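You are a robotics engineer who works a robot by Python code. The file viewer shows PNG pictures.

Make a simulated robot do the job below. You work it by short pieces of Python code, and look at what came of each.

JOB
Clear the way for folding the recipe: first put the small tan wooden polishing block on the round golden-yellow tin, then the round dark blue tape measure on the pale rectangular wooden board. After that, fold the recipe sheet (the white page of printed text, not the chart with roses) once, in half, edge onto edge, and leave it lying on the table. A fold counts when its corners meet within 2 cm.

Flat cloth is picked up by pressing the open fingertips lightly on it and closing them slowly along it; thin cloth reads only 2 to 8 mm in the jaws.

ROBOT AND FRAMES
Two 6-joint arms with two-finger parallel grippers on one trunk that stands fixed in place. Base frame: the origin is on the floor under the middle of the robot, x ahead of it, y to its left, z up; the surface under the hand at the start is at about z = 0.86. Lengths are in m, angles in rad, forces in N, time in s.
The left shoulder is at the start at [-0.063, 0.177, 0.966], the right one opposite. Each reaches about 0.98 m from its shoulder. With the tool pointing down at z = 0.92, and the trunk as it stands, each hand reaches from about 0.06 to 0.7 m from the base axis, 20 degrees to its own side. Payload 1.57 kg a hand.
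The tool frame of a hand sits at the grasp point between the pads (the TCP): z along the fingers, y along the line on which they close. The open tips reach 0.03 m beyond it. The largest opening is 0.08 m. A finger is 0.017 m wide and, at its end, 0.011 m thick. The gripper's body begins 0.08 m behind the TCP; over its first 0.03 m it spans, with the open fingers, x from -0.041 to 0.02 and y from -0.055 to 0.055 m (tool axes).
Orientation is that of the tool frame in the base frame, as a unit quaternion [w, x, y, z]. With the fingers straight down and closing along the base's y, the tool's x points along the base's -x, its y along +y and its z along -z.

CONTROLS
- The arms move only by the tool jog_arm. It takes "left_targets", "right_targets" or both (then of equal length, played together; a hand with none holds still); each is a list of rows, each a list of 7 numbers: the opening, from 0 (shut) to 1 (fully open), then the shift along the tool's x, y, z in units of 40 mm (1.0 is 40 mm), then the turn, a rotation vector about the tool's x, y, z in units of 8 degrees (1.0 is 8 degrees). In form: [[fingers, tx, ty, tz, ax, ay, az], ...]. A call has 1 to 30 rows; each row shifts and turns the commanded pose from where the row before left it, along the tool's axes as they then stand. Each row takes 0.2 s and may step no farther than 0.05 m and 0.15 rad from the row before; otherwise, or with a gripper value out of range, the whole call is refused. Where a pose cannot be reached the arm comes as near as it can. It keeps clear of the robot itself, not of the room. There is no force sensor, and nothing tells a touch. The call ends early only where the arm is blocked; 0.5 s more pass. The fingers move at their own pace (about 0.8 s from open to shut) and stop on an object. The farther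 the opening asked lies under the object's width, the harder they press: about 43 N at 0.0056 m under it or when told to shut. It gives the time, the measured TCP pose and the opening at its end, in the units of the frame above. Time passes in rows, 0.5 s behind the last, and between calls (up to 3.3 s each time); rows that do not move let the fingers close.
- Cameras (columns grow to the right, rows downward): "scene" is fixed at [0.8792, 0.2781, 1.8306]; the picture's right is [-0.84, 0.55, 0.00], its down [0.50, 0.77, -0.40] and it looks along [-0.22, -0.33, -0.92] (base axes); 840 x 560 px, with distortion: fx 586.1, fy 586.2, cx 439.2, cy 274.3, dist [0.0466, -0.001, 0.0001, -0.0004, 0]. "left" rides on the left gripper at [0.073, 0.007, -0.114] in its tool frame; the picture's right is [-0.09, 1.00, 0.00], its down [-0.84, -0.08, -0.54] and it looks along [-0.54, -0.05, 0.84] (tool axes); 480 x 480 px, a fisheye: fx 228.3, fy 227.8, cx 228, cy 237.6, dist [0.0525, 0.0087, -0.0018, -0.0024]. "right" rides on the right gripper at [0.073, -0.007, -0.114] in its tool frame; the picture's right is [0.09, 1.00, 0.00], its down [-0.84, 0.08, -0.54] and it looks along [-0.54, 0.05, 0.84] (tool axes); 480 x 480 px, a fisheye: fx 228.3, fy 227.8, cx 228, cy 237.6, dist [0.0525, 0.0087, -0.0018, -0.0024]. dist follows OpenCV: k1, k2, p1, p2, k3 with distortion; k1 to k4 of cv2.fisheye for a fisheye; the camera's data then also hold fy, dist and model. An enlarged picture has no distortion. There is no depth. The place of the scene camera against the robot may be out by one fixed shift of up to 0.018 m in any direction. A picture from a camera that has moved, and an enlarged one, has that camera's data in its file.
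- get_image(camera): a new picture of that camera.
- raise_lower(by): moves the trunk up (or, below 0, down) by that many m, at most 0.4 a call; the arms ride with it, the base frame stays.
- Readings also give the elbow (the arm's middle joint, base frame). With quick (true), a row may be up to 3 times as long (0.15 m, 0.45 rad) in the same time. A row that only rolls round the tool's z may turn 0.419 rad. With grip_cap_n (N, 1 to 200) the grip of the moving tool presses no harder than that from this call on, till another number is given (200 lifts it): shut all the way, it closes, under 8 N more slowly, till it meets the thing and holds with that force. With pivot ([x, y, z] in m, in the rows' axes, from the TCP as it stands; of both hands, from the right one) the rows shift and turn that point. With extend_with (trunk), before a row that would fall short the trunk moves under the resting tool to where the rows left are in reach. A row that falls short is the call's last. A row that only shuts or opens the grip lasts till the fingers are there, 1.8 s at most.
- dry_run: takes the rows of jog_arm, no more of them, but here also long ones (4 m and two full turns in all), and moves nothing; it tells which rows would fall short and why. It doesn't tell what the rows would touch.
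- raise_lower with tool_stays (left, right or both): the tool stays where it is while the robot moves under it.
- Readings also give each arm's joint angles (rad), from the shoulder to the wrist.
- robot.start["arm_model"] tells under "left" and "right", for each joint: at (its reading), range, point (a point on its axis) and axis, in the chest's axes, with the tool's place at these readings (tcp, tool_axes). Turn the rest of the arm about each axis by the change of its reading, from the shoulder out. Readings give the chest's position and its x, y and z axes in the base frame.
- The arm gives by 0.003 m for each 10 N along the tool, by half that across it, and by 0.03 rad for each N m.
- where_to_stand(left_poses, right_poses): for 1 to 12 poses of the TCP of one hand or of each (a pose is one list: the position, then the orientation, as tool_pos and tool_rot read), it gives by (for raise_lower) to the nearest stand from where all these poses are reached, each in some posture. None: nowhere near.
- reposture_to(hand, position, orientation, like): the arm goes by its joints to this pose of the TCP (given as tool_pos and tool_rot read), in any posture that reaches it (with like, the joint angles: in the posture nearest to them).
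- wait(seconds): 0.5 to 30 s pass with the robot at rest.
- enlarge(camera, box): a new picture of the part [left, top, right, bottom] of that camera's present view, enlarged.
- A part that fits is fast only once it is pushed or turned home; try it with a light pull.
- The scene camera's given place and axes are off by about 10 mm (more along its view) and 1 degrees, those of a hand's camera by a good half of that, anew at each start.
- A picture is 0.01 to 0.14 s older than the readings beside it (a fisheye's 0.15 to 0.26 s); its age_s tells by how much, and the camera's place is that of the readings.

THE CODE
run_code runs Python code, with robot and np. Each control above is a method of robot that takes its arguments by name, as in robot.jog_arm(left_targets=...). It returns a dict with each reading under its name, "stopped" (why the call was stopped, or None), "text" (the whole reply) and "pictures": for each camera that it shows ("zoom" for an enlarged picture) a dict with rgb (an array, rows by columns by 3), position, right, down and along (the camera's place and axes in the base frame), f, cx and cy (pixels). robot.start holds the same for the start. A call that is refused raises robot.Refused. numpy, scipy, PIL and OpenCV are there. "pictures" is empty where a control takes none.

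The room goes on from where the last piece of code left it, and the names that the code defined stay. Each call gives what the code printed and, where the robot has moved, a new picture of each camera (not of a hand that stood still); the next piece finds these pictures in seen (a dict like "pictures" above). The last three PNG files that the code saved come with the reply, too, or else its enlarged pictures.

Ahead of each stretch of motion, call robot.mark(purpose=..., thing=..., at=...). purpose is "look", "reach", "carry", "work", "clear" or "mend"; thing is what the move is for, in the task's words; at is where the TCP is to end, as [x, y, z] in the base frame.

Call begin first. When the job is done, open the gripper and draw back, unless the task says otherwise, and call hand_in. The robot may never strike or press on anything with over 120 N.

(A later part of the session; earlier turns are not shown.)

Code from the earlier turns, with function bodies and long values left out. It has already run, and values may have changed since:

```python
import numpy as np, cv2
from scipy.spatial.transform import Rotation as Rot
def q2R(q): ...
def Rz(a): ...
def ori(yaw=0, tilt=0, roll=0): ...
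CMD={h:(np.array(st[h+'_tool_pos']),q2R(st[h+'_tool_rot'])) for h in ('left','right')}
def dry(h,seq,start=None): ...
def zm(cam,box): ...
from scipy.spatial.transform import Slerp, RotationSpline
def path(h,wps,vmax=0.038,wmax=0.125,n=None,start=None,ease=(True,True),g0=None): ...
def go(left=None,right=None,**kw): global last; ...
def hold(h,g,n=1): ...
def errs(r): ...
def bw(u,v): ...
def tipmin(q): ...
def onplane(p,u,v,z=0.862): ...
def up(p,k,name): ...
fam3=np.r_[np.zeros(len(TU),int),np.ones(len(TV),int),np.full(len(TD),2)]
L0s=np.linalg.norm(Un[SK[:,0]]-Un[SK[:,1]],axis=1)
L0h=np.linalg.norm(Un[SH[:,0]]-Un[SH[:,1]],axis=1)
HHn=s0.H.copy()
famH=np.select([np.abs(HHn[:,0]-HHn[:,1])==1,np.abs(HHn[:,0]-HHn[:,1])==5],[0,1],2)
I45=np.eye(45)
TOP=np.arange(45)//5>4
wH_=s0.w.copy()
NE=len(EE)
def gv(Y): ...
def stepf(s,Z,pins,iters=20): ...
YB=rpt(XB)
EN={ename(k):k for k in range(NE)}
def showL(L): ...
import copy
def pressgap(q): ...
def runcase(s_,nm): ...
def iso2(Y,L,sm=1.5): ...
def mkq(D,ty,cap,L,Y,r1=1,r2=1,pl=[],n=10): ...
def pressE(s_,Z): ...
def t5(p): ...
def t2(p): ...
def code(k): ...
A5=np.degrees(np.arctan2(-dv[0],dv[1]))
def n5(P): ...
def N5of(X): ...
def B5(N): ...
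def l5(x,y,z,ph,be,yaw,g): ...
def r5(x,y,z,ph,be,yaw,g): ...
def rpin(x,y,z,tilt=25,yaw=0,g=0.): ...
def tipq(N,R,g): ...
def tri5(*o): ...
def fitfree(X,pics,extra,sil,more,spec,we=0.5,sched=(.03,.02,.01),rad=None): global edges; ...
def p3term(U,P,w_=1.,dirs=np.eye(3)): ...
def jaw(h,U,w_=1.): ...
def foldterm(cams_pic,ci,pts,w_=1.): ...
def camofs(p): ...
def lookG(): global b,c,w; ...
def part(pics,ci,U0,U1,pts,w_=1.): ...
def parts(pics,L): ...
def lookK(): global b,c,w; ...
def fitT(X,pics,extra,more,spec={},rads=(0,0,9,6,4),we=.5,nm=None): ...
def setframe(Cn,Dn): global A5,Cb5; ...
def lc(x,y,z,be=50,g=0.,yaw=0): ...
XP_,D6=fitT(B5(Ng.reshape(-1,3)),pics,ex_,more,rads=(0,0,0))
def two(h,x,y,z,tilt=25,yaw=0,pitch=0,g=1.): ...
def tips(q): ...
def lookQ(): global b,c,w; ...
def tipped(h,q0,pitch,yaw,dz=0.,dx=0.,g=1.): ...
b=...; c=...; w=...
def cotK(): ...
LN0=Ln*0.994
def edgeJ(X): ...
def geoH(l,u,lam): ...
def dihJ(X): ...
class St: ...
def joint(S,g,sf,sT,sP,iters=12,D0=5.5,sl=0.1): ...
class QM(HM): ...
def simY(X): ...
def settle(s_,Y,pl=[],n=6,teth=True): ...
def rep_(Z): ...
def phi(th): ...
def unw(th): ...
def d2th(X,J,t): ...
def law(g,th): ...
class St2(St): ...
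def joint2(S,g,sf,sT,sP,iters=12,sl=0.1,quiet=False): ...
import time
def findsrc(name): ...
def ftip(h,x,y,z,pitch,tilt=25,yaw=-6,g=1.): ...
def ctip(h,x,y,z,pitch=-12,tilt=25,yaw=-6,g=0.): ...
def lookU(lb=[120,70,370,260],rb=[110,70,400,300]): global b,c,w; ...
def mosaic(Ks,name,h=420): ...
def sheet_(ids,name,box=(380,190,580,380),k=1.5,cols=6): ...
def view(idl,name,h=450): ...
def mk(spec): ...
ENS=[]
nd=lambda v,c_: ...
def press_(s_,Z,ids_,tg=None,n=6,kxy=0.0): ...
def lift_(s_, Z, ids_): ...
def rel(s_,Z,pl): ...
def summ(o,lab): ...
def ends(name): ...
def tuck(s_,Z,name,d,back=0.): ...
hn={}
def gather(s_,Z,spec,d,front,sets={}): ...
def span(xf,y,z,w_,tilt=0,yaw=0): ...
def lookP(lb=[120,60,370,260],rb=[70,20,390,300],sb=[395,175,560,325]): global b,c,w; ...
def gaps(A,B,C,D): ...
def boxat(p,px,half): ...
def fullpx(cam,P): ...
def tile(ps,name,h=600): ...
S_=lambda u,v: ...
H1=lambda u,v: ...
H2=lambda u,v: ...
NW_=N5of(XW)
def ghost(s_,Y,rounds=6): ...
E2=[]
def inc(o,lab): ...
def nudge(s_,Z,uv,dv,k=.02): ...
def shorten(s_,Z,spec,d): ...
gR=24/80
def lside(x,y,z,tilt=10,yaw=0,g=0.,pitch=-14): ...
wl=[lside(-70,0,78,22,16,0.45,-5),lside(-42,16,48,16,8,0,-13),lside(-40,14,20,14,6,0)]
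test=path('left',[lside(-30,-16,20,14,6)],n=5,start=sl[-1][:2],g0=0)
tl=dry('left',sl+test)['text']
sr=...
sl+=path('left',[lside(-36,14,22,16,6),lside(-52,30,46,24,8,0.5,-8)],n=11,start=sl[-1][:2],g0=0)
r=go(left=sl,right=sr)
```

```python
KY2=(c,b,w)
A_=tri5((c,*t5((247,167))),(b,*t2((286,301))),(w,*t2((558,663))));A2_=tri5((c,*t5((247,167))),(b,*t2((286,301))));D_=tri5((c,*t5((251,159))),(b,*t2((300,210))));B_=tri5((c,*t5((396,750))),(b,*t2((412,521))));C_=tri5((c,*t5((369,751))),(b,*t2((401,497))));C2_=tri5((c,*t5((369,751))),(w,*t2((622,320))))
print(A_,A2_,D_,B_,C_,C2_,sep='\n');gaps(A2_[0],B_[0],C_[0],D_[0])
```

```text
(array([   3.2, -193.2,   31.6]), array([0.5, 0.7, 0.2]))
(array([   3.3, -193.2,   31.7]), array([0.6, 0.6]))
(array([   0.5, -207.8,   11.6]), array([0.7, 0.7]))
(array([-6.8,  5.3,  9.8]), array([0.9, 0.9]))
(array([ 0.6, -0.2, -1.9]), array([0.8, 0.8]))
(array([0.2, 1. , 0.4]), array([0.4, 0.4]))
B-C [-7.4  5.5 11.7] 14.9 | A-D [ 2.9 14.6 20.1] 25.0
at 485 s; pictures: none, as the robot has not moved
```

```python
np.set_printoptions(precision=0,suppress=True,linewidth=220)
TH=np.degrees(np.array([s_.th0 for s_,Z in ENS]));m=TH.mean(0)
for v in range(9):
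    print(v,'lat',[round(m[hn['lat(%d,%d)'%(v,j)]]) for j in range(4) if 'lat(%d,%d)'%(v,j) in hn],'lon',[round(m[hn['lon(%d,%d)'%(v,j)]]) for j in range(5) if 'lon(%d,%d)'%(v,j) in hn],'dia',[round(m[hn['diag(%d,%d)'%(v,j)]]) for j in range(4) if 'diag(%d,%d)'%(v,j) in hn])
np.set_printoptions(precision=1,suppress=True,linewidth=220)
showL(np.mean([s_.L[:NE] for s_,Z in ENS],0))
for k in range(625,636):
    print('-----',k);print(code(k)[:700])
```

```text
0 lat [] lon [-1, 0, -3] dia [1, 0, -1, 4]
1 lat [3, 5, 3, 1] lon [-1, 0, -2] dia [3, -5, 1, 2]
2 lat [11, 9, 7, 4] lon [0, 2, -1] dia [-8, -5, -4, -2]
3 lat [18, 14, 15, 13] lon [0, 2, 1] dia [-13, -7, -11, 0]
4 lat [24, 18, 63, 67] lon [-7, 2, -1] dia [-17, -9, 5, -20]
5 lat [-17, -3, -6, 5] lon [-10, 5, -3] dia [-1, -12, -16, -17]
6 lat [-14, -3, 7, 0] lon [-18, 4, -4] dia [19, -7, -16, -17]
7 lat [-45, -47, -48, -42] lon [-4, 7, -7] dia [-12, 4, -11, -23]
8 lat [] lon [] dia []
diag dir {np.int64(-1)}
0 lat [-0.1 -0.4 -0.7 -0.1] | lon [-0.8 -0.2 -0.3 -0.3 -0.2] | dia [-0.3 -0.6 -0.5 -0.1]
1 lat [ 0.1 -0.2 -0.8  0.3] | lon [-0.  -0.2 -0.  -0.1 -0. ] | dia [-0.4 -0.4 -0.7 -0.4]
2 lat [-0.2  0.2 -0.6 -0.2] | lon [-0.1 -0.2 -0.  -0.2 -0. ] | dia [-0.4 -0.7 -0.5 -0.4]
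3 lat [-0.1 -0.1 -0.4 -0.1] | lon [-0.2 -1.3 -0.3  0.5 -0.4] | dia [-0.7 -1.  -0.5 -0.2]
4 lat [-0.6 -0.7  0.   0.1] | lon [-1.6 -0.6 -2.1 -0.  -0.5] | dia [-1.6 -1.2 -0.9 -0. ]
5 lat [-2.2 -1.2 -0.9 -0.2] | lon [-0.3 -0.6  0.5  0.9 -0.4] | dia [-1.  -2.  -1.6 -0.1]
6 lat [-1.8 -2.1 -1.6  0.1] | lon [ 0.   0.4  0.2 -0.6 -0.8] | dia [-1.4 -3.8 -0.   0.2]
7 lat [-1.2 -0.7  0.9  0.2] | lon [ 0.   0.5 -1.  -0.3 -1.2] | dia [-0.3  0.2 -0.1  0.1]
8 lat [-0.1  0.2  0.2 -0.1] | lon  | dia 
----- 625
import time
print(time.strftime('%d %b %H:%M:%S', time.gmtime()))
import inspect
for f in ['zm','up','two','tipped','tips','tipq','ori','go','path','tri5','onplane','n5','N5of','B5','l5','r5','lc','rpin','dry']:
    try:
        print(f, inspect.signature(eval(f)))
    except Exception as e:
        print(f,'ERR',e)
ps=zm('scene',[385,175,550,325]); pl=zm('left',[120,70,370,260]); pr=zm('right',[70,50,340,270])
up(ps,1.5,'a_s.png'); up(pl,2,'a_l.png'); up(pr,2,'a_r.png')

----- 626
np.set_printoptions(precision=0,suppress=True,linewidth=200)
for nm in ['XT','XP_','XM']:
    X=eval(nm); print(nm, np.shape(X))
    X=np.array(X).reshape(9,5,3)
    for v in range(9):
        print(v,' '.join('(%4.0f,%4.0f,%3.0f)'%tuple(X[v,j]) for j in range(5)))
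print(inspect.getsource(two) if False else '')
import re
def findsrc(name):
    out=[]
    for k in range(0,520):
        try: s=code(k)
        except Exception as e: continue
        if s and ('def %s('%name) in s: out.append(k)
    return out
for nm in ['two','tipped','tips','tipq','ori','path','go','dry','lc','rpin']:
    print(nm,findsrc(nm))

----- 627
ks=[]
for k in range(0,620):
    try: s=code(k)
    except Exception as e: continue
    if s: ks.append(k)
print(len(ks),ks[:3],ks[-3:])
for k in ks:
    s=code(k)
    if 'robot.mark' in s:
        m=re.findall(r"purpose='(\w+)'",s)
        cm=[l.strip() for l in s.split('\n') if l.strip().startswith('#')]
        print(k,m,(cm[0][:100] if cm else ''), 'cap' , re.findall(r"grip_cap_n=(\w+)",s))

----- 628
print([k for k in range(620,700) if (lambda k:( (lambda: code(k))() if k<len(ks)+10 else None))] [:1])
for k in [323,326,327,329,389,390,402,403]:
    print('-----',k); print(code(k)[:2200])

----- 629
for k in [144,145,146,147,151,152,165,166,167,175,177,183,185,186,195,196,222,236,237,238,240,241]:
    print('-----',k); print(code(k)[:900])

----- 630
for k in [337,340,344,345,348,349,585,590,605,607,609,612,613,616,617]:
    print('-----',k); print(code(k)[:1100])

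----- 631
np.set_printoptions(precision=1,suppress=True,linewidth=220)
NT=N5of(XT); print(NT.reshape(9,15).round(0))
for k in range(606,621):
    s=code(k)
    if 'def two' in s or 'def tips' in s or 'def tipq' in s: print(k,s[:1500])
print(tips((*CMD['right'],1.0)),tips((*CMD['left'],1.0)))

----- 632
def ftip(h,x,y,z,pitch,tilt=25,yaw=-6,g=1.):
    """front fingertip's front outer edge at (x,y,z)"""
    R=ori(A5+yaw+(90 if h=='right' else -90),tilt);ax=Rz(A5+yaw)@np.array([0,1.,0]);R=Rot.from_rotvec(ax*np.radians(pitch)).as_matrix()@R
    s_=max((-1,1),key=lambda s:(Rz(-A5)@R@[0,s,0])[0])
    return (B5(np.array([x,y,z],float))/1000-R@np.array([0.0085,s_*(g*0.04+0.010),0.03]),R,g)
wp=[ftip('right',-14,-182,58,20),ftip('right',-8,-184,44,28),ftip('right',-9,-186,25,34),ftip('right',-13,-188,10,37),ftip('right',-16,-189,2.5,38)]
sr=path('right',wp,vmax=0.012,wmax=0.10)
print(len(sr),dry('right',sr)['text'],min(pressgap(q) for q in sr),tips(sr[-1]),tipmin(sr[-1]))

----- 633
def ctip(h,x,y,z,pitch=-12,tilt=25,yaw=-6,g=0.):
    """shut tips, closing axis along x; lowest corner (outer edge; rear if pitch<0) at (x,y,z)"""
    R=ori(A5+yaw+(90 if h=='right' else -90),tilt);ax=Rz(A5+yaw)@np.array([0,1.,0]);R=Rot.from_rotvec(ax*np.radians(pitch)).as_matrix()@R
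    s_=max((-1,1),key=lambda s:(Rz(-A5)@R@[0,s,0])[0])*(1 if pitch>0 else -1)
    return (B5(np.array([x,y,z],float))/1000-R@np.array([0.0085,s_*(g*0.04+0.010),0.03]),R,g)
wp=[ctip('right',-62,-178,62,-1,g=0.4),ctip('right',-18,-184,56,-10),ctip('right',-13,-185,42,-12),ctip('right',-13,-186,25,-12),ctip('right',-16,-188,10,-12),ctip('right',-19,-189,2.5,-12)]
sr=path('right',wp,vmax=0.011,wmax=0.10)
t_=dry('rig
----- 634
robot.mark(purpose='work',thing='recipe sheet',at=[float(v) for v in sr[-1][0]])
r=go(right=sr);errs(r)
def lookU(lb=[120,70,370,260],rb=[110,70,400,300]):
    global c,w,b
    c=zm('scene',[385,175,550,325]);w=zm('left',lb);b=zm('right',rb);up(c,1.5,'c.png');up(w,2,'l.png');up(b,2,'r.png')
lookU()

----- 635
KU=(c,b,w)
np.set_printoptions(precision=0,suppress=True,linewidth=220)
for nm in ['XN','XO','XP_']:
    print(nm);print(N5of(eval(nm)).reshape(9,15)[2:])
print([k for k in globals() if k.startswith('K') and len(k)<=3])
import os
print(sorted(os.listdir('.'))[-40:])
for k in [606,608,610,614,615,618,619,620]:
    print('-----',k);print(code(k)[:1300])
at 485 s; pictures: none, as the robot has not moved
```

```python
np.set_printoptions(precision=0,suppress=True,linewidth=220)
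s_t=ENS[0][0];print(s_t.k[:3],s_t.k[NE:NE+3],s_t.k[-3:],s_t.fl[:3],s_t.fl[-3:],s_t.m[:7]*45,wH_[[hn['lat(4,1)'],hn['lon(4,1)'],hn['diag(4,1)']]],TOP.sum())
YW=NW_+[0,0,1.6]
BD=np.array([i for i in range(45) if i%5 in(0,4) or i>=40 or i<5 or i//5==4])
wtB=np.ones(45);wtB[[0,4,40,44]]=2.5
def align(Z,Y):
    a=Z[BD,:2];b_=Y[BD,:2];ma,mb=a.mean(0),b_.mean(0);H=(a-ma).T@(b_-mb);an=np.arctan2(H[0,1]-H[1,0],H[0,0]+H[1,1]);R=np.array([[np.cos(an),-np.sin(an)],[np.sin(an),np.cos(an)]])
    return np.c_[(Z[:,:2]-ma)@R.T+mb,Z[:,2]]
def resid(Z,Y): return ((align(Z,Y)-Y)*wtB[:,None])[BD].ravel()
DEF1=['lon(4,1)','lon(5,1)','lon(3,1)','lon(6,1)','diag(4,0)','diag(4,1)','diag(5,0)','diag(5,1)','lon(4,0)','lon(5,0)','lon(4,2)','lon(5,2)','diag(6,0)','diag(6,1)','lat(5,0)','lat(5,1)','lat(6,0)','lat(6,1)','lat(6,2)','lat(6,3)','lat(5,2)','lat(5,3)']
DEF3=['lon(4,3)','lon(5,3)','lon(3,3)','lon(2,3)','diag(4,2)','diag(3,3)']
CRH=[hn['lat(4,%d)'%j] for j in range(4)]
def mkm(p,c3=True,defects=True):
    s_=copy.copy(s_t);s_.L=s_t.L.copy();s_.L[:NE]=LN0;s_.k=s_t.k.copy();s_.k[:NE]=15.;s_.k[NE:]=0
    s_.kh=np.exp(p[0])*np.exp(np.array([0,p[1],p[2]]))[famH]*np.array([1,.5,1.5])[famH];s_.soft=p[3];s_.th0=np.zeros(len(HHn));s_.th0[CRH]=p[4];s_.teth=None
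    if defects:
        for k,v in zip(DEF1,p[5:]): s_.L[EN[k]]+=v
        if c3:
            for k,v in zip(DEF3,p[5+len(DEF1):]): s_.L[EN[k]]+=v
    return s_
def relax0(s_,Z,mu=0.,iters=60):
    s_.pin([(I45[i],Z[i],[1e-4,1e-4,0]) for i in (5,9)]+([(I45[40],Z[40],[mu,mu,0])] if mu else []));s_.extra=None;return s_.relax(Z,iters=iters,tol=2e-5)
t0=time.time()
for k0,soft,set_ in ((8,0,1.0),(6,0,0.6),(4,0,0),(10,1,1.0),(10,.7,1.0),(14,.7,1.3),(6,.7,0.4)):
    p=np.zeros(5+len(DEF1)+len(DEF3));p[:5]=np.log(k0),0,0,soft,set_
    Z=relax0(mkm(p,defects=False),simY(XP_) if False else YB+[0,0,0.],iters=150);print(k0,soft,set_,rep_(Z))
print(time.time()-t0)
```

```text
[40. 40. 40.] [0. 0. 0.] [0. 0. 0.] [1. 1. 1.] [3. 3. 3.] [1. 1. 1. 1. 1. 1. 1.] [1. 1. 2.] 20
8 0 1.0 B[-21.  22.   4.] A[10. 24.  2.] z4[ 7. 16. 25. 33. 42.] z5[34. 38. 41. 43. 43.] z8[5. 4. 3. 3. 3.]
6 0 0.6 B[-29.  31.   2.] A[18. 37.  2.] z4[ 9. 20. 30. 40. 50.] z5[40. 45. 48. 49. 48.] z8[3. 3. 3. 3. 3.]
4 0 0 B[-38.  56.   2.] A[51. 76.  2.] z4[16. 30. 42. 51. 54.] z5[46. 50. 50. 48. 44.] z8[3. 3. 3. 3. 3.]
10 1 1.0 B[-20.  22.   9.] A[ 9. 24.  2.] z4[ 7. 16. 24. 33. 41.] z5[35. 39. 42. 44. 43.] z8[10.  8.  5.  3.  3.]
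10 0.7 1.0 B[-21.  23.  12.] A[ 9. 25.  2.] z4[ 7. 16. 25. 33. 42.] z5[36. 40. 43. 45. 44.] z8[12. 10.  7.  4.  3.]
14 0.7 1.3 B[-17.  18.  22.] A[ 4. 20.  2.] z4[ 6. 13. 20. 27. 34.] z5[33. 37. 39. 40. 39.] z8[23. 19. 14.  9.  3.]
6 0.7 0.4 B[-31.  38.   2.] A[26. 46.  2.] z4[12. 24. 35. 46. 56.] z5[42. 47. 51. 53. 52.] z8[3. 3. 3. 3. 3.]
0.31087183952331543
at 485 s; pictures: none, as the robot has not moved
```

```python
from scipy.optimize import least_squares
NL=10
def mkm(p,c3=True,defects=True):
    s_=copy.copy(s_t);s_.L=s_t.L.copy();s_.L[:NE]=LN0;s_.k=s_t.k.copy();s_.k[:NE]=15.
    s_.kh=np.exp(p[:3])[famH];s_.soft=abs(p[3]);s_.th0=np.zeros(len(HHn));s_.th0[CRH]=p[4];s_.teth=None
    s_.k[NE:NE+len(fam3)]=np.exp(p[5:8])[fam3];s_.k[NE+len(fam3):]=np.exp(p[8]);s_.L[NE:NE+len(fam3)]=L0s
    m=np.ones((9,5));m[[0,-1]]*=p[9];m[:,[0,-1]]*=p[9];s_.m=m.ravel()/m.sum()
    if defects:
        for k,v in zip(DEF1,p[NL:]): s_.L[EN[k]]+=v
        if c3:
            for k,v in zip(DEF3,p[NL+len(DEF1):]): s_.L[EN[k]]+=v
    return s_
print(L0s[[0,40,-1]],L0h[:2],LN0[:3])
YPR=YB.copy()
p0=np.r_[np.log([4,2,6]),0.5,0.3,np.log([.01,.01,.003,.01]),1.,np.zeros(len(DEF1)+len(DEF3))]
t0=time.time()
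for kh_,ksl,ksh_,soft,set_ in ((4,.01,.001,.5,.3),(1,.01,.001,.5,0),(1,.015,.001,.5,0),(2,.006,.001,.5,0),(1,.001,.05,.5,0),(2,.001,.03,.5,0),(1,.001,.08,.5,0),(.5,.008,.03,.5,0)):
    p=p0.copy();p[:3]=np.log(np.array([1,.5,1.5])*kh_);p[3]=soft;p[4]=set_;p[5:7]=np.log(ksl);p[7]=np.log(1e-5);p[8]=np.log(ksh_)
    Z=relax0(mkm(p,defects=False),YPR,iters=150);print(kh_,ksl,ksh_,rep_(Z))
print(time.time()-t0)
```

```text
[ 74. 105. 129.] [64. 64.] [37. 52. 64.]
4 0.01 0.001 B[-63.  55.  12.] A[27. 75.  2.] z4[10. 25. 40. 54. 65.] z5[46. 56. 62. 66. 66.] z8[13.  9.  5.  3.  3.]
1 0.01 0.001 B[-161.   75.   16.] A[ 10. 165.   2.] z4[ 0.  1. 26. 50. 58.] z5[ 3. 30. 49. 51. 43.] z8[17.  9.  3.  3.  3.]
1 0.015 0.001 B[-119.  103.    6.] A[ 60. 206.   1.] z4[ 1. 28. 50. 54. 46.] z5[31. 47. 46. 36. 24.] z8[7. 3. 3. 3. 3.]
2 0.006 0.001 B[-113.   59.    7.] A[ 10. 100.   2.] z4[ 1.  6. 24. 43. 59.] z5[21. 40. 54. 60. 60.] z8[8. 5. 3. 3. 3.]
1 0.001 0.05 B[ 9. 33.  2.] A[57. 38.  2.] z4[35. 37. 38. 37. 34.] z5[37. 33. 29. 23. 17.] z8[3. 3. 3. 3. 3.]
2 0.001 0.03 B[-14.  46.   2.] A[54. 57.  2.] z4[24. 34. 41. 45. 44.] z5[44. 42. 39. 34. 28.] z8[3. 3. 3. 3. 3.]
1 0.001 0.08 B[14. 29.  2.] A[56. 33.  2.] z4[36. 38. 38. 37. 33.] z5[36. 32. 28. 23. 17.] z8[3. 3. 3. 3. 3.]
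0.5 0.008 0.03 B[17. 66.  2.] A[103.  85.   2.] z4[49. 55. 57. 56. 51.] z5[52. 48. 41. 41. 32.] z8[3. 3. 3. 3. 3.]
1.4514920711517334
at 485 s; pictures: none, as the robot has not moved
```

```python
np.set_printoptions(precision=0,suppress=True,linewidth=220)
t0=time.time()
def crimp(s_,Z,d,zD,pop=False):
    s_=copy.copy(s_);s_.L=s_.L.copy();L0=s_.L[EN['lat(0,3)']];P3=Z[3]*[1,1,0]+[0,0,1];W=bw(294,168)
    pl=lambda a:[(I45[3],P3,[.1,.1,.3]),(I45[4],np.array([Z[4,0],0,zD]),[.1,0,.3]),(W,np.array([0,0,3.]),[0,0,.3*a])]
    for a in (.003,.03,1): Z=stepf(s_,Z,pl(a))
    for a in (.25,.5,.75,1): s_.L[EN['lat(0,3)']]=L0-a*d;Z=stepf(s_,Z,pl(1))
    ap=Z[8,2];Z=rel(s_,Z,[(I45[3],Z),(W,Z)])
    return s_,Z,ap
for d in (2,4):
    for zD in (1,10,18):
        o=[crimp(s_,Z,d,zD) for s_,Z in E2]
        print('apex',np.array([x[2] for x in o]),'D z',np.array([x[1][4,2]-Z[4,2] for x,(s_,Z) in zip(o,E2)]));inc([np.r_[gv(x[1])] for x in o],'d %d zD %d'%(d,zD))
print(time.time()-t0)
np.set_printoptions(precision=1,suppress=True,linewidth=220)
print('card',n5(onplane(b,*t2((412,120)),0.861)),n5(onplane(b,*t2((128,198)),0.861)),'blue',n5(onplane(b,*t2((505,93)),0.861)))
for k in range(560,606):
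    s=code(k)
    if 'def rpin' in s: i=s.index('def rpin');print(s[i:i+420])
print(last['right_joints'] if 'right_joints' in last else [k for k in last if 'right' in k])
```

```text
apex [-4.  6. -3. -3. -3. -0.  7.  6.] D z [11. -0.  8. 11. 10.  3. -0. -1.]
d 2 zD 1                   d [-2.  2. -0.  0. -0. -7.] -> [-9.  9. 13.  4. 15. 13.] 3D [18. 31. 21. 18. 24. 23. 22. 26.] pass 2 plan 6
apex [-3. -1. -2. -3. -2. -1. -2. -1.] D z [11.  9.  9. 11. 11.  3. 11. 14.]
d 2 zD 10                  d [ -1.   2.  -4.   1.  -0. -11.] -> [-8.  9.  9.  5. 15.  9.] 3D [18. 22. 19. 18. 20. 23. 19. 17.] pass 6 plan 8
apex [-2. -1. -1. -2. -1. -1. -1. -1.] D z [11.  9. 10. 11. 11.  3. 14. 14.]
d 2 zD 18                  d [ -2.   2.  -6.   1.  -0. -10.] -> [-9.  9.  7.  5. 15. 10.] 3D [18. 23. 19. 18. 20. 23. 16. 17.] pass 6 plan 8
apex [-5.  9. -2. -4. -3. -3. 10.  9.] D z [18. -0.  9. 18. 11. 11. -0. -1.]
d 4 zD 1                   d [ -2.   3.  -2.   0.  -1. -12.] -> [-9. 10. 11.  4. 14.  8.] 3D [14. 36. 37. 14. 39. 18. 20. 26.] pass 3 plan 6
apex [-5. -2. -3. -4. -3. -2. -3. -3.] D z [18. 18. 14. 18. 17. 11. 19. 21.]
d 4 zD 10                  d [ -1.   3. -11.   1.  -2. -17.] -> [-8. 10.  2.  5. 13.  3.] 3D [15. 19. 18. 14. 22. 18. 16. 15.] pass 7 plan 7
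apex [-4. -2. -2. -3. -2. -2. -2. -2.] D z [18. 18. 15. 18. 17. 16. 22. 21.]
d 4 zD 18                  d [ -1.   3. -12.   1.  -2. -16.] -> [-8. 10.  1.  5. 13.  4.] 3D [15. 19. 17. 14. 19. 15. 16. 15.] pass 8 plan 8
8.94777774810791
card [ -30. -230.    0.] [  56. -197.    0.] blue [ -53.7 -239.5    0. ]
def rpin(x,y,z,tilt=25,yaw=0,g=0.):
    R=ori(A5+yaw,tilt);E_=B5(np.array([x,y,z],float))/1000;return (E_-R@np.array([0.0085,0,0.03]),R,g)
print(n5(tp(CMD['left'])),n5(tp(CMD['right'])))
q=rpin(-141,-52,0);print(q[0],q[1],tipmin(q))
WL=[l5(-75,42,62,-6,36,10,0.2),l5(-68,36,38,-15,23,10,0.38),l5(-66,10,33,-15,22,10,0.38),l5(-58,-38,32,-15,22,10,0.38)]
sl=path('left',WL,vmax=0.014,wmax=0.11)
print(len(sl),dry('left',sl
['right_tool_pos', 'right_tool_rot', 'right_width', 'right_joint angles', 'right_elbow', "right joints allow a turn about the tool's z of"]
at 485 s; pictures: none, as the robot has not moved
```

```python
print(last["right joints allow a turn about the tool's z of"],last['right_joint angles'])
def crp(x,y,z,w_,roll=0.,tilt=4.,yaw=0.):
    """right hand closing along the sheet's y; (x,y,z): middle of the inner finger's inboard tip edge; roll>0 raises the outer finger"""
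    R=ori(A5+yaw,tilt);R=Rot.from_rotvec(Rz(A5+yaw)@np.array([1.,0,0])*np.radians(-roll)).as_matrix()@R
    s_=max((-1,1),key=lambda s:(Rz(-A5)@R@[0,s,0])[1])
    return (B5(np.array([x,y,z],float))/1000-R@np.array([0,s_*(w_/2000+0.011),0.03]),R,w_/80)
def crpts(q):
    P,R,g=q;s_=max((-1,1),key=lambda s:(Rz(-A5)@R@[0,s,0])[1]);return [n5(P+R@[0,y_,0.03]).round(1) for y_ in (s_*(g*.04+.011),s_*g*.04,-s_*g*.04,-s_*(g*.04+.011))]
print(crpts(crp(-2,-154,0,50,2)),crpts(crp(-2,-154,0,43,12)))
q1=crp(-6,-151,52,52,3,8);Rm_=Slerp([0,1],Rot.from_matrix([CMD['right'][1],q1[1]]))([0.45]).as_matrix()[0]
qm=(0.55*CMD['right'][0]+0.45*q1[0]+[0,0,0.016],Rm_,0.72)
sr=path('right',[qm,q1],vmax=0.012,wmax=0.135)
sr+=path('right',[crp(-5,-152,30,52,3,6),crp(-4,-153.5,10,52,2.5,4),crp(-4,-154,-1.5,52,2,3)],start=sr[-1][:2],g0=sr[-1][2],n=9)
print(len(sr),dry('right',sr)['text'],min(pressgap(q) for q in sr),[round((tipmin(q)-0.861)*1000) for q in sr])
print(dry('right',[crp(-4,-154,-12,40,12,3)])['text'])
```

```text
[4.538, -1.396] [0.253, 0.463, 0.0, 1.663, 0.501, 1.388, -1.538]
[array([  -2., -154.,    0.]), array([  -2. , -165. ,    0.4]), array([  -2. , -215. ,    2.1]), array([  -2. , -226. ,    2.5])] [array([  -2., -154.,    0.]), array([  -2. , -164.8,    2.3]), array([  -2. , -206.8,   11.2]), array([  -2. , -217.6,   13.5])]
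24 every row is in reach 0.07463755238356895 [63, 65, 68, 70, 71, 72, 72, 71, 70, 68, 65, 60, 56, 52, 51, 48, 42, 34, 26, 18, 10, 4, 0, -2]
every row is in reach
at 485 s; pictures: scene
```

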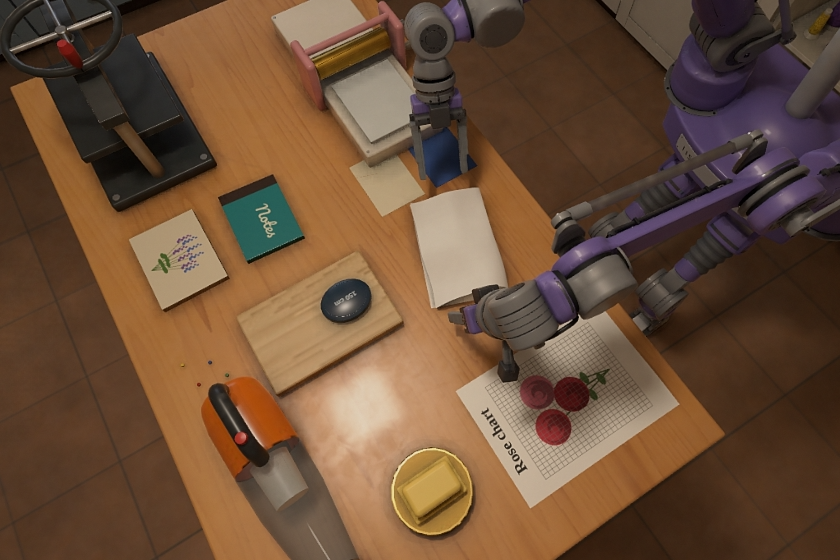

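```python
q1=crp(-2,-151,52,52,3,8)
qm=(0.55*CMD['right'][0]+0.45*q1[0]+[0,0,0.016],Rm_,0.72)
sr=path('right',[qm,q1],vmax=0.012,wmax=0.135)[:-1]
sr+=path('right',[q1,crp(0,-152,30,52,3,6),crp(1,-153.5,10,52,2.5,4),crp(1,-154,-1.0,52,2,3)],start=sr[-1][:2],g0=sr[-1][2],n=9,ease=(False,True))
t_=dry('right',sr)['text'];print(len(sr),t_)
assert t_.startswith('every')
robot.mark(purpose='mend',thing='recipe sheet',at=[float(v) for v in sr[-1][0]])
r=go(right=sr);errs(r)
def meas_q(r,h='right'): return (np.array(r[h+'_tool_pos']),q2R(r[h+'_tool_rot']),r[h+'_width']/0.08)
print(crpts(meas_q(r)))
lookP(lb=[110,150,350,340],rb=[110,130,330,290])
```

```text
23 every row is in reach
left [0.7 0.  0.9] err mm [-0.8 -1.6 -0.8] rot deg [ 0.2  0.1 -0.6] w 0.04
right [ 0.6 -0.2  0.9] err mm [-0.1  0.9  1.2] rot deg [-0.   0.1  0.4] w 0.052
stopped: None clock 489.6 chest [-0.0922, 0.0011, 0.9706]
left [-0.8 -1.6 -0.8] [ 2.7  2.5 -9.9] 0.04
right [-0.1  0.9  1.2] [-0.1  1.2  6.7] 0.052
[array([   0.3, -153.2,    0.1]), array([   0.4, -164.2,    0.5]), array([   0.8, -216.2,    2.4]), array([   0.8, -227.2,    2.8])]
at 490 s; pictures: scene, right, c.png, l.png, r.png
```

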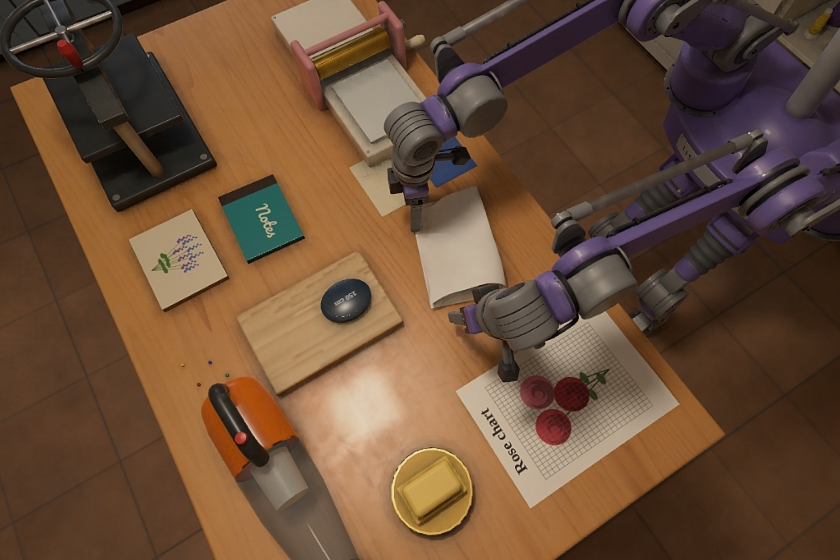

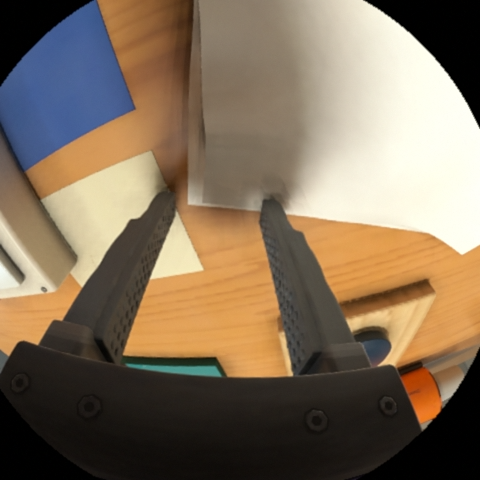

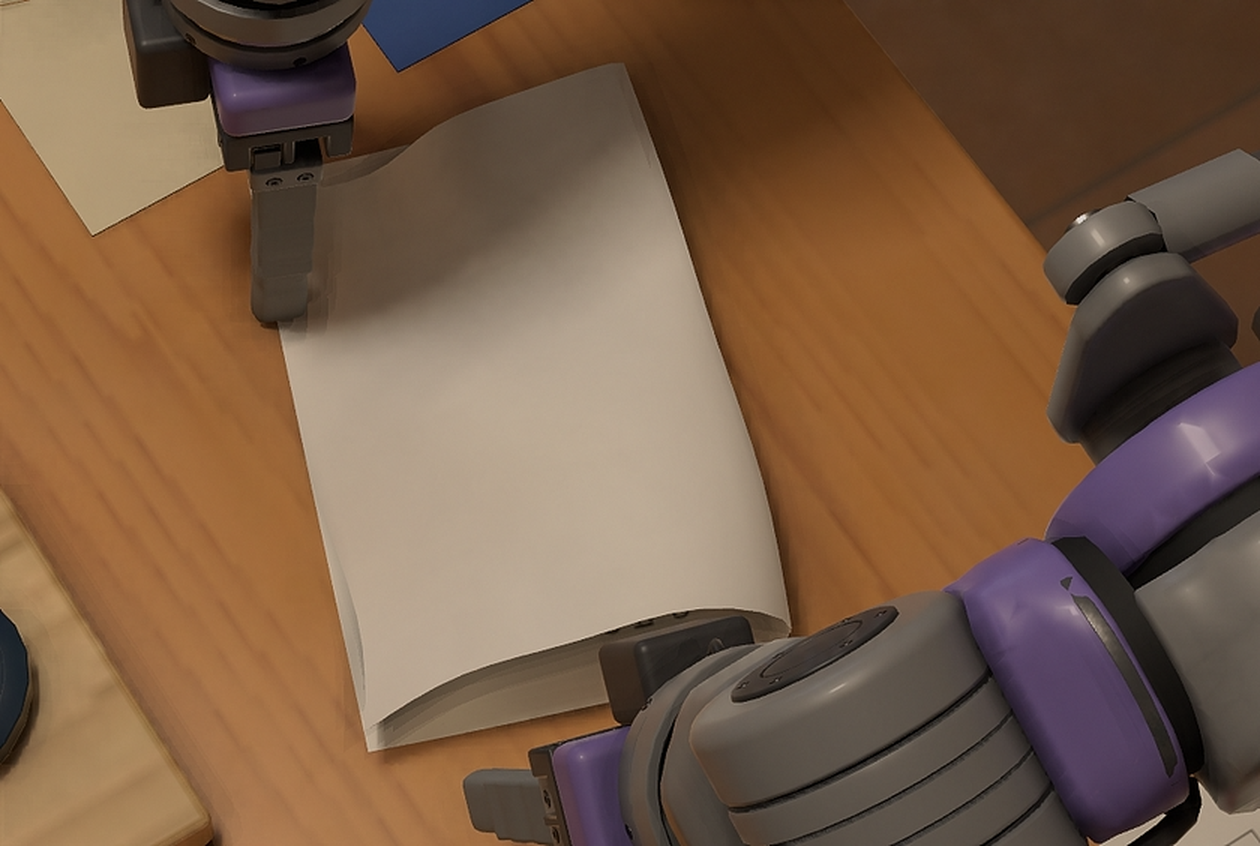

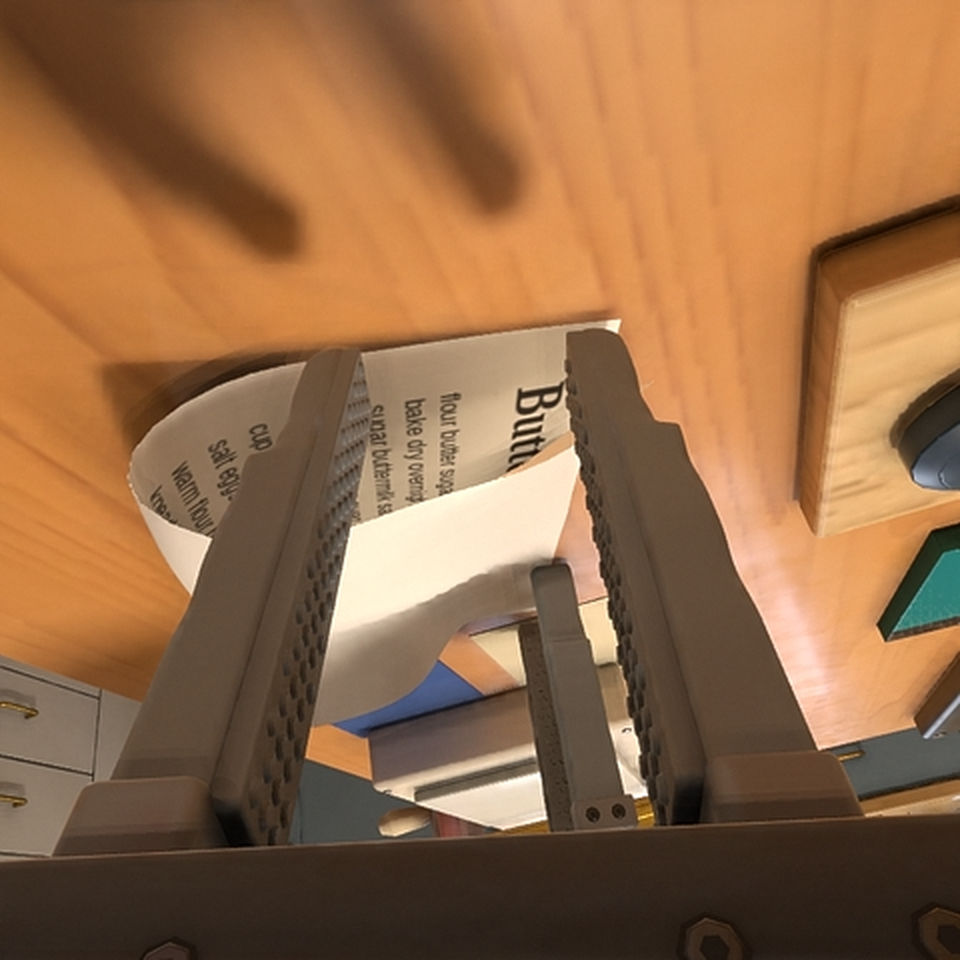

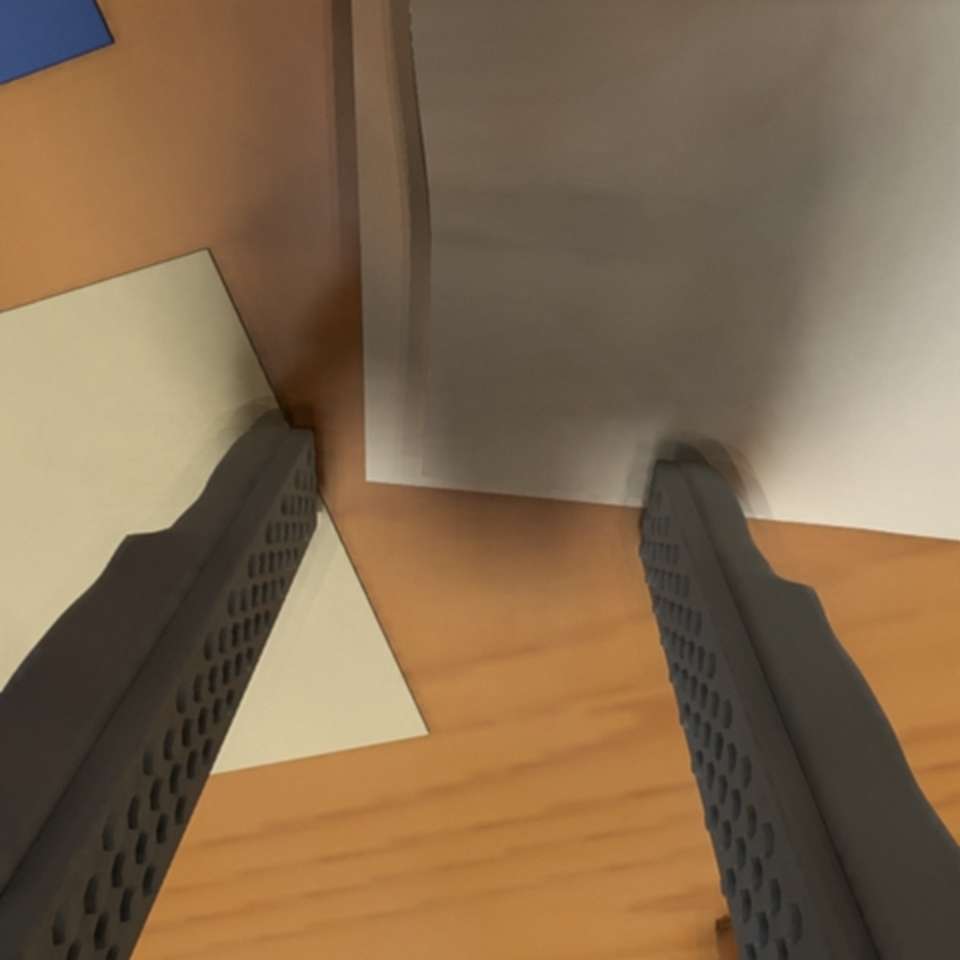

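```python
KC0=(c,b,w)
sr=[crp(1,-154,z_,w_,ro,3) for z_,w_,ro in ((-1.5,50,1.2),(-2,48,0.2),(-2.5,46,-0.3),(-2.8,44.5,-0.4),(-3,43.5,-0.4))]
sr+=[sr[-1]]
robot.mark(purpose='mend',thing='recipe sheet',at=[float(v) for v in sr[-1][0]])
r=go(right=sr);errs(r);print(crpts(meas_q(r)))
b=zm('right',[140,150,310,250]);up(b,2,'r.png');c=zm('scene',[395,175,560,325]);up(c,1,'c.png')
```

```text
left [0.7 0.  0.9] err mm [-2.3 -1.1  0.7] rot deg [ 0.2  0.1 -0.6] w 0.04
right [ 0.6 -0.2  0.9] err mm [-0.4 -0.7  3.6] rot deg [0.1 0.3 0.1] w 0.0432
stopped: None clock 491.1 chest [-0.0919, 0.0001, 0.9705]
left [-2.3 -1.1  0.7] [ 2.7  2.5 -9.9] 0.04
right [-0.4 -0.7  3.6] [1.5 4.5 1.9] 0.0432
[array([   0.7, -155. ,    0.6]), array([   0.7, -166. ,    0.5]), array([   0.8, -209.2,    0.2]), array([   0.8, -220.2,    0.1])]
at 491 s; pictures: scene, right, r.png, c.png
```

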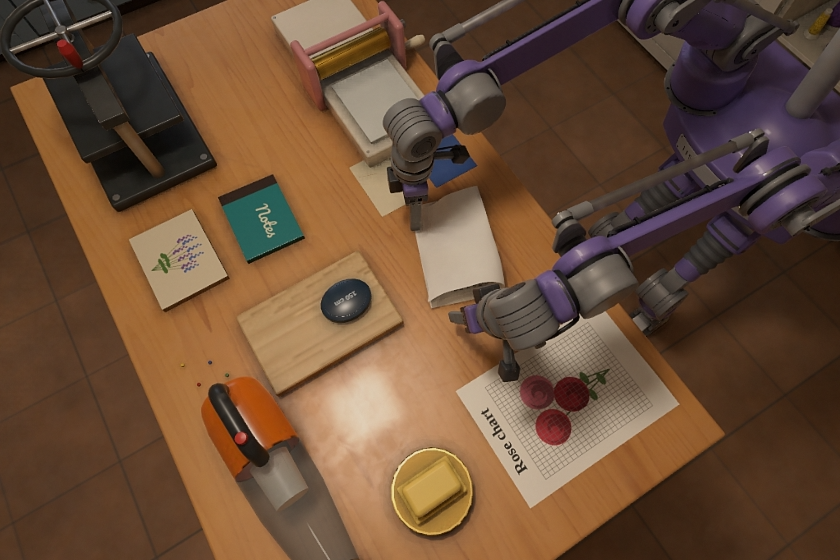

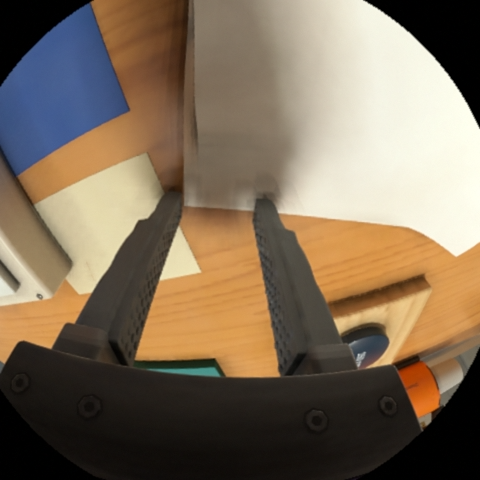

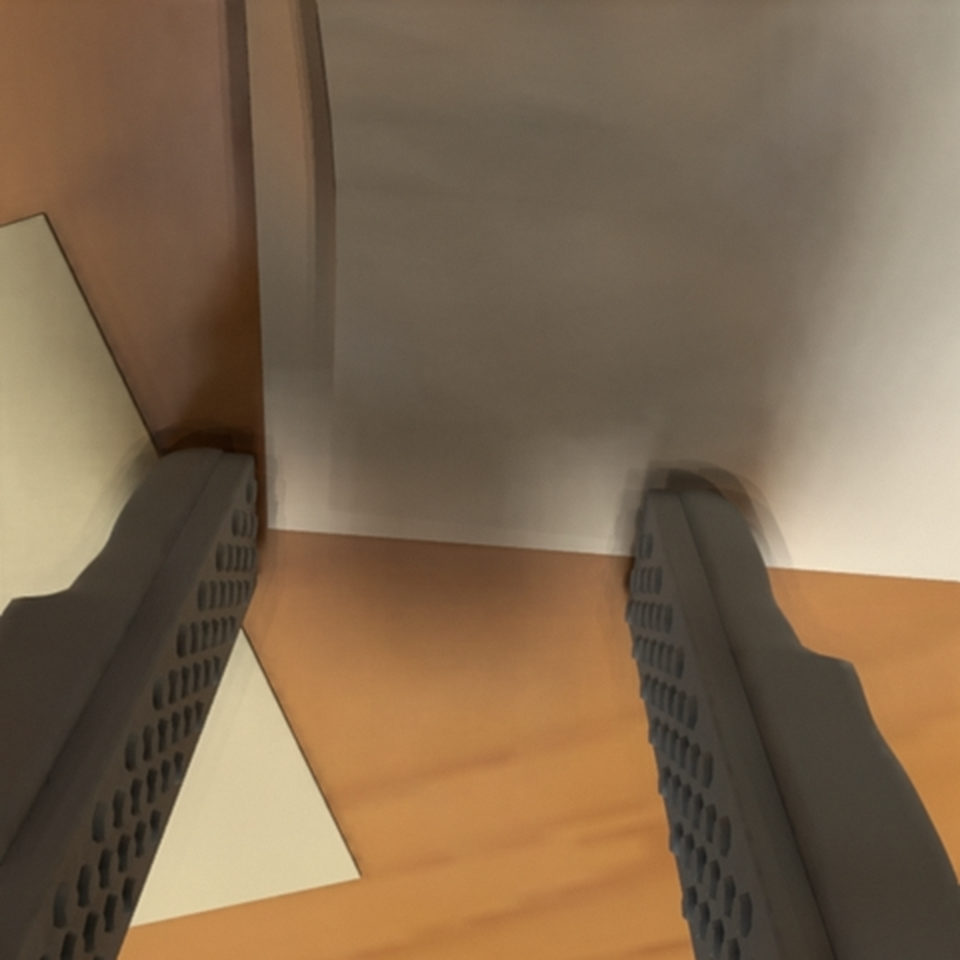

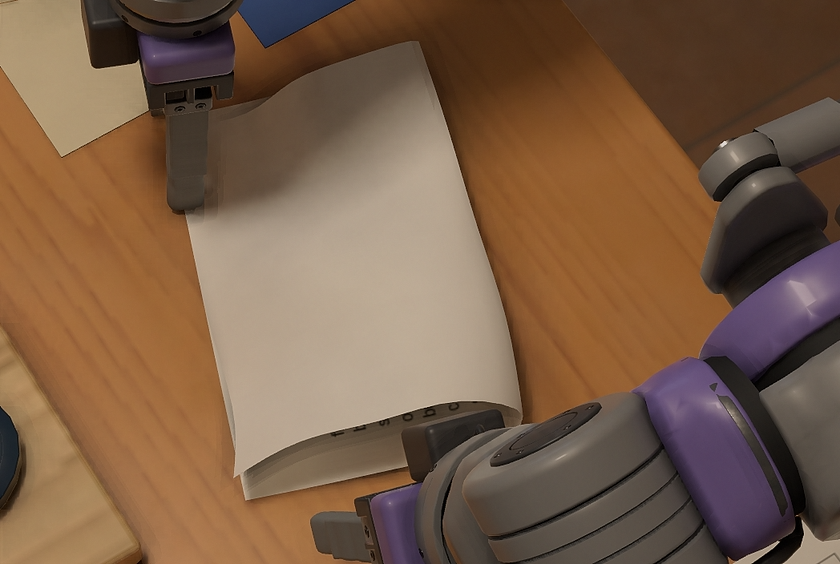

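```python
sr=[crp(1,-154,-4.2,43.5,-0.2,3),crp(1,-154,-5,40.2,0,3),crp(1,-154,-5,40.2,0,3)]
robot.mark(purpose='mend',thing='recipe sheet',at=[float(v) for v in sr[-1][0]])
r=go(right=sr);errs(r);print(crpts(meas_q(r)))
b=zm('right',[140,150,310,250]);up(b,2,'r.png');c=zm('scene',[395,175,560,325]);up(c,1,'c.png')
```

```text
left [0.7 0.  0.9] err mm [-2.4 -1.2  0.7] rot deg [ 0.4  0.  -0.5] w 0.04
right [ 0.6 -0.2  0.9] err mm [-0.9 -0.8  4.6] rot deg [0.3 0.3 0.1] w 0.0386
stopped: None clock 492.0 chest [-0.092, 0.0001, 0.9705]
left [-2.4 -1.2  0.7] [ 6.7  0.6 -9.4] 0.04
right [-0.9 -0.8  4.6] [4.5 4.7 1.8] 0.0386
[array([   0.2, -155.8,   -0.3]), array([   0.2, -166.8,   -0.3]), array([   0.3, -205.4,   -0.4]), array([   0.3, -216.4,   -0.4])]
at 494 s; pictures: scene, right, r.png, c.png
```

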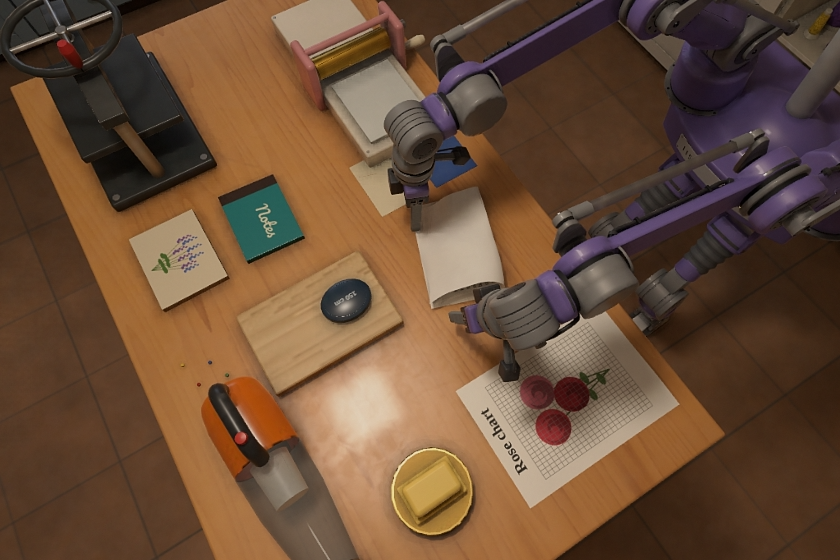

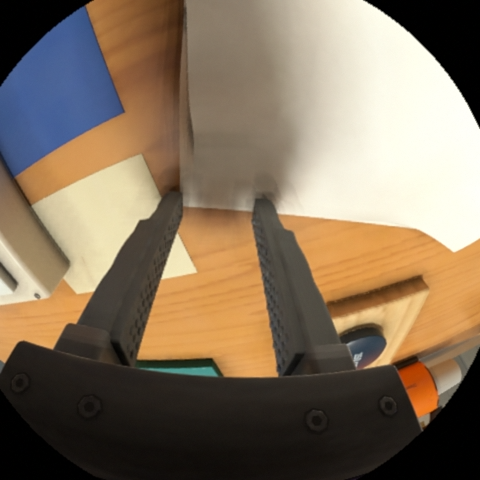

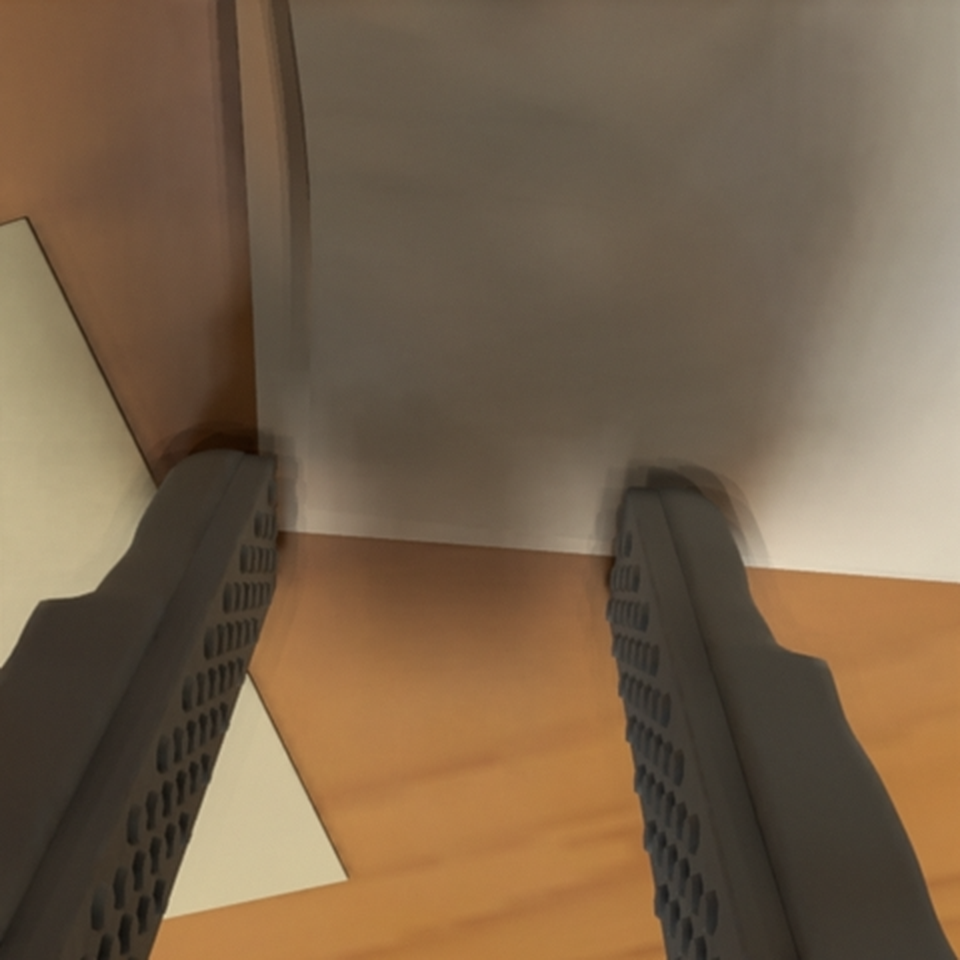

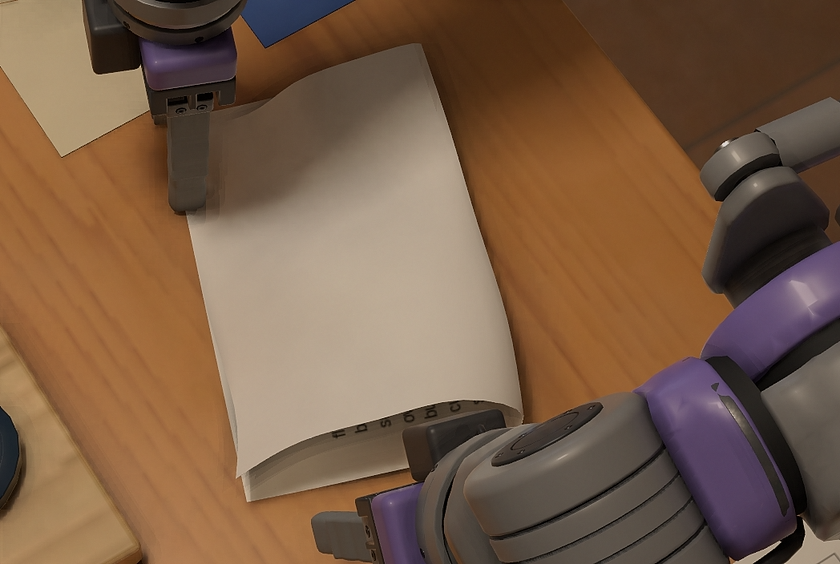

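```python
KC1=(c,b,w)
sr=[crp(1,-154,z_,w_,ro,3) for z_,w_,ro in ((-1,40.2,0),(2,40.2,0),(4,46,-1.5),(7,52,-3.5),(10.5,53,-6),(13.5,53,-8.5),(15,53,-9.7))]
print(crpts(sr[-1]),dry('right',sr)['text'])
robot.mark(purpose='mend',thing='recipe sheet',at=[float(v) for v in sr[-1][0]])
r=go(right=sr);errs(r);print(crpts(meas_q(r)))
b=zm('right',[130,120,320,260]);up(b,2,'r.png');c=zm('scene',[395,175,560,325]);up(c,1.5,'c.png');w=zm('left',[190,250,300,340]);up(w,1.5,'l.png')
```

```text
[array([   1., -154.,   15.]), array([   1. , -164.8,   13.1]), array([   1. , -217.1,    4.2]), array([   1. , -227.9,    2.4])] every row is in reach
left [0.7 0.  0.9] err mm [ 0.  -1.3 -1.3] rot deg [ 0.2  0.1 -0.6] w 0.04
right [ 0.6 -0.2  0.9] err mm [ 1.2  0.7 -0.5] rot deg [-0.   0.1  0.2] w 0.0524
stopped: None clock 495.7 chest [-0.0927, -0.0005, 0.9713]
left [ 0.  -1.3 -1.3] [ 2.7  2.5 -9.9] 0.04
right [ 1.2  0.7 -0.5] [-0.4  2.1  2.9] 0.0524
[array([   1.7, -153.2,   14.4]), array([   1.7, -164.1,   12.5]), array([   1.8, -215.7,    3.8]), array([   1.9, -226.6,    1.9])]
at 496 s; pictures: scene, right, r.png, c.png, l.png
```

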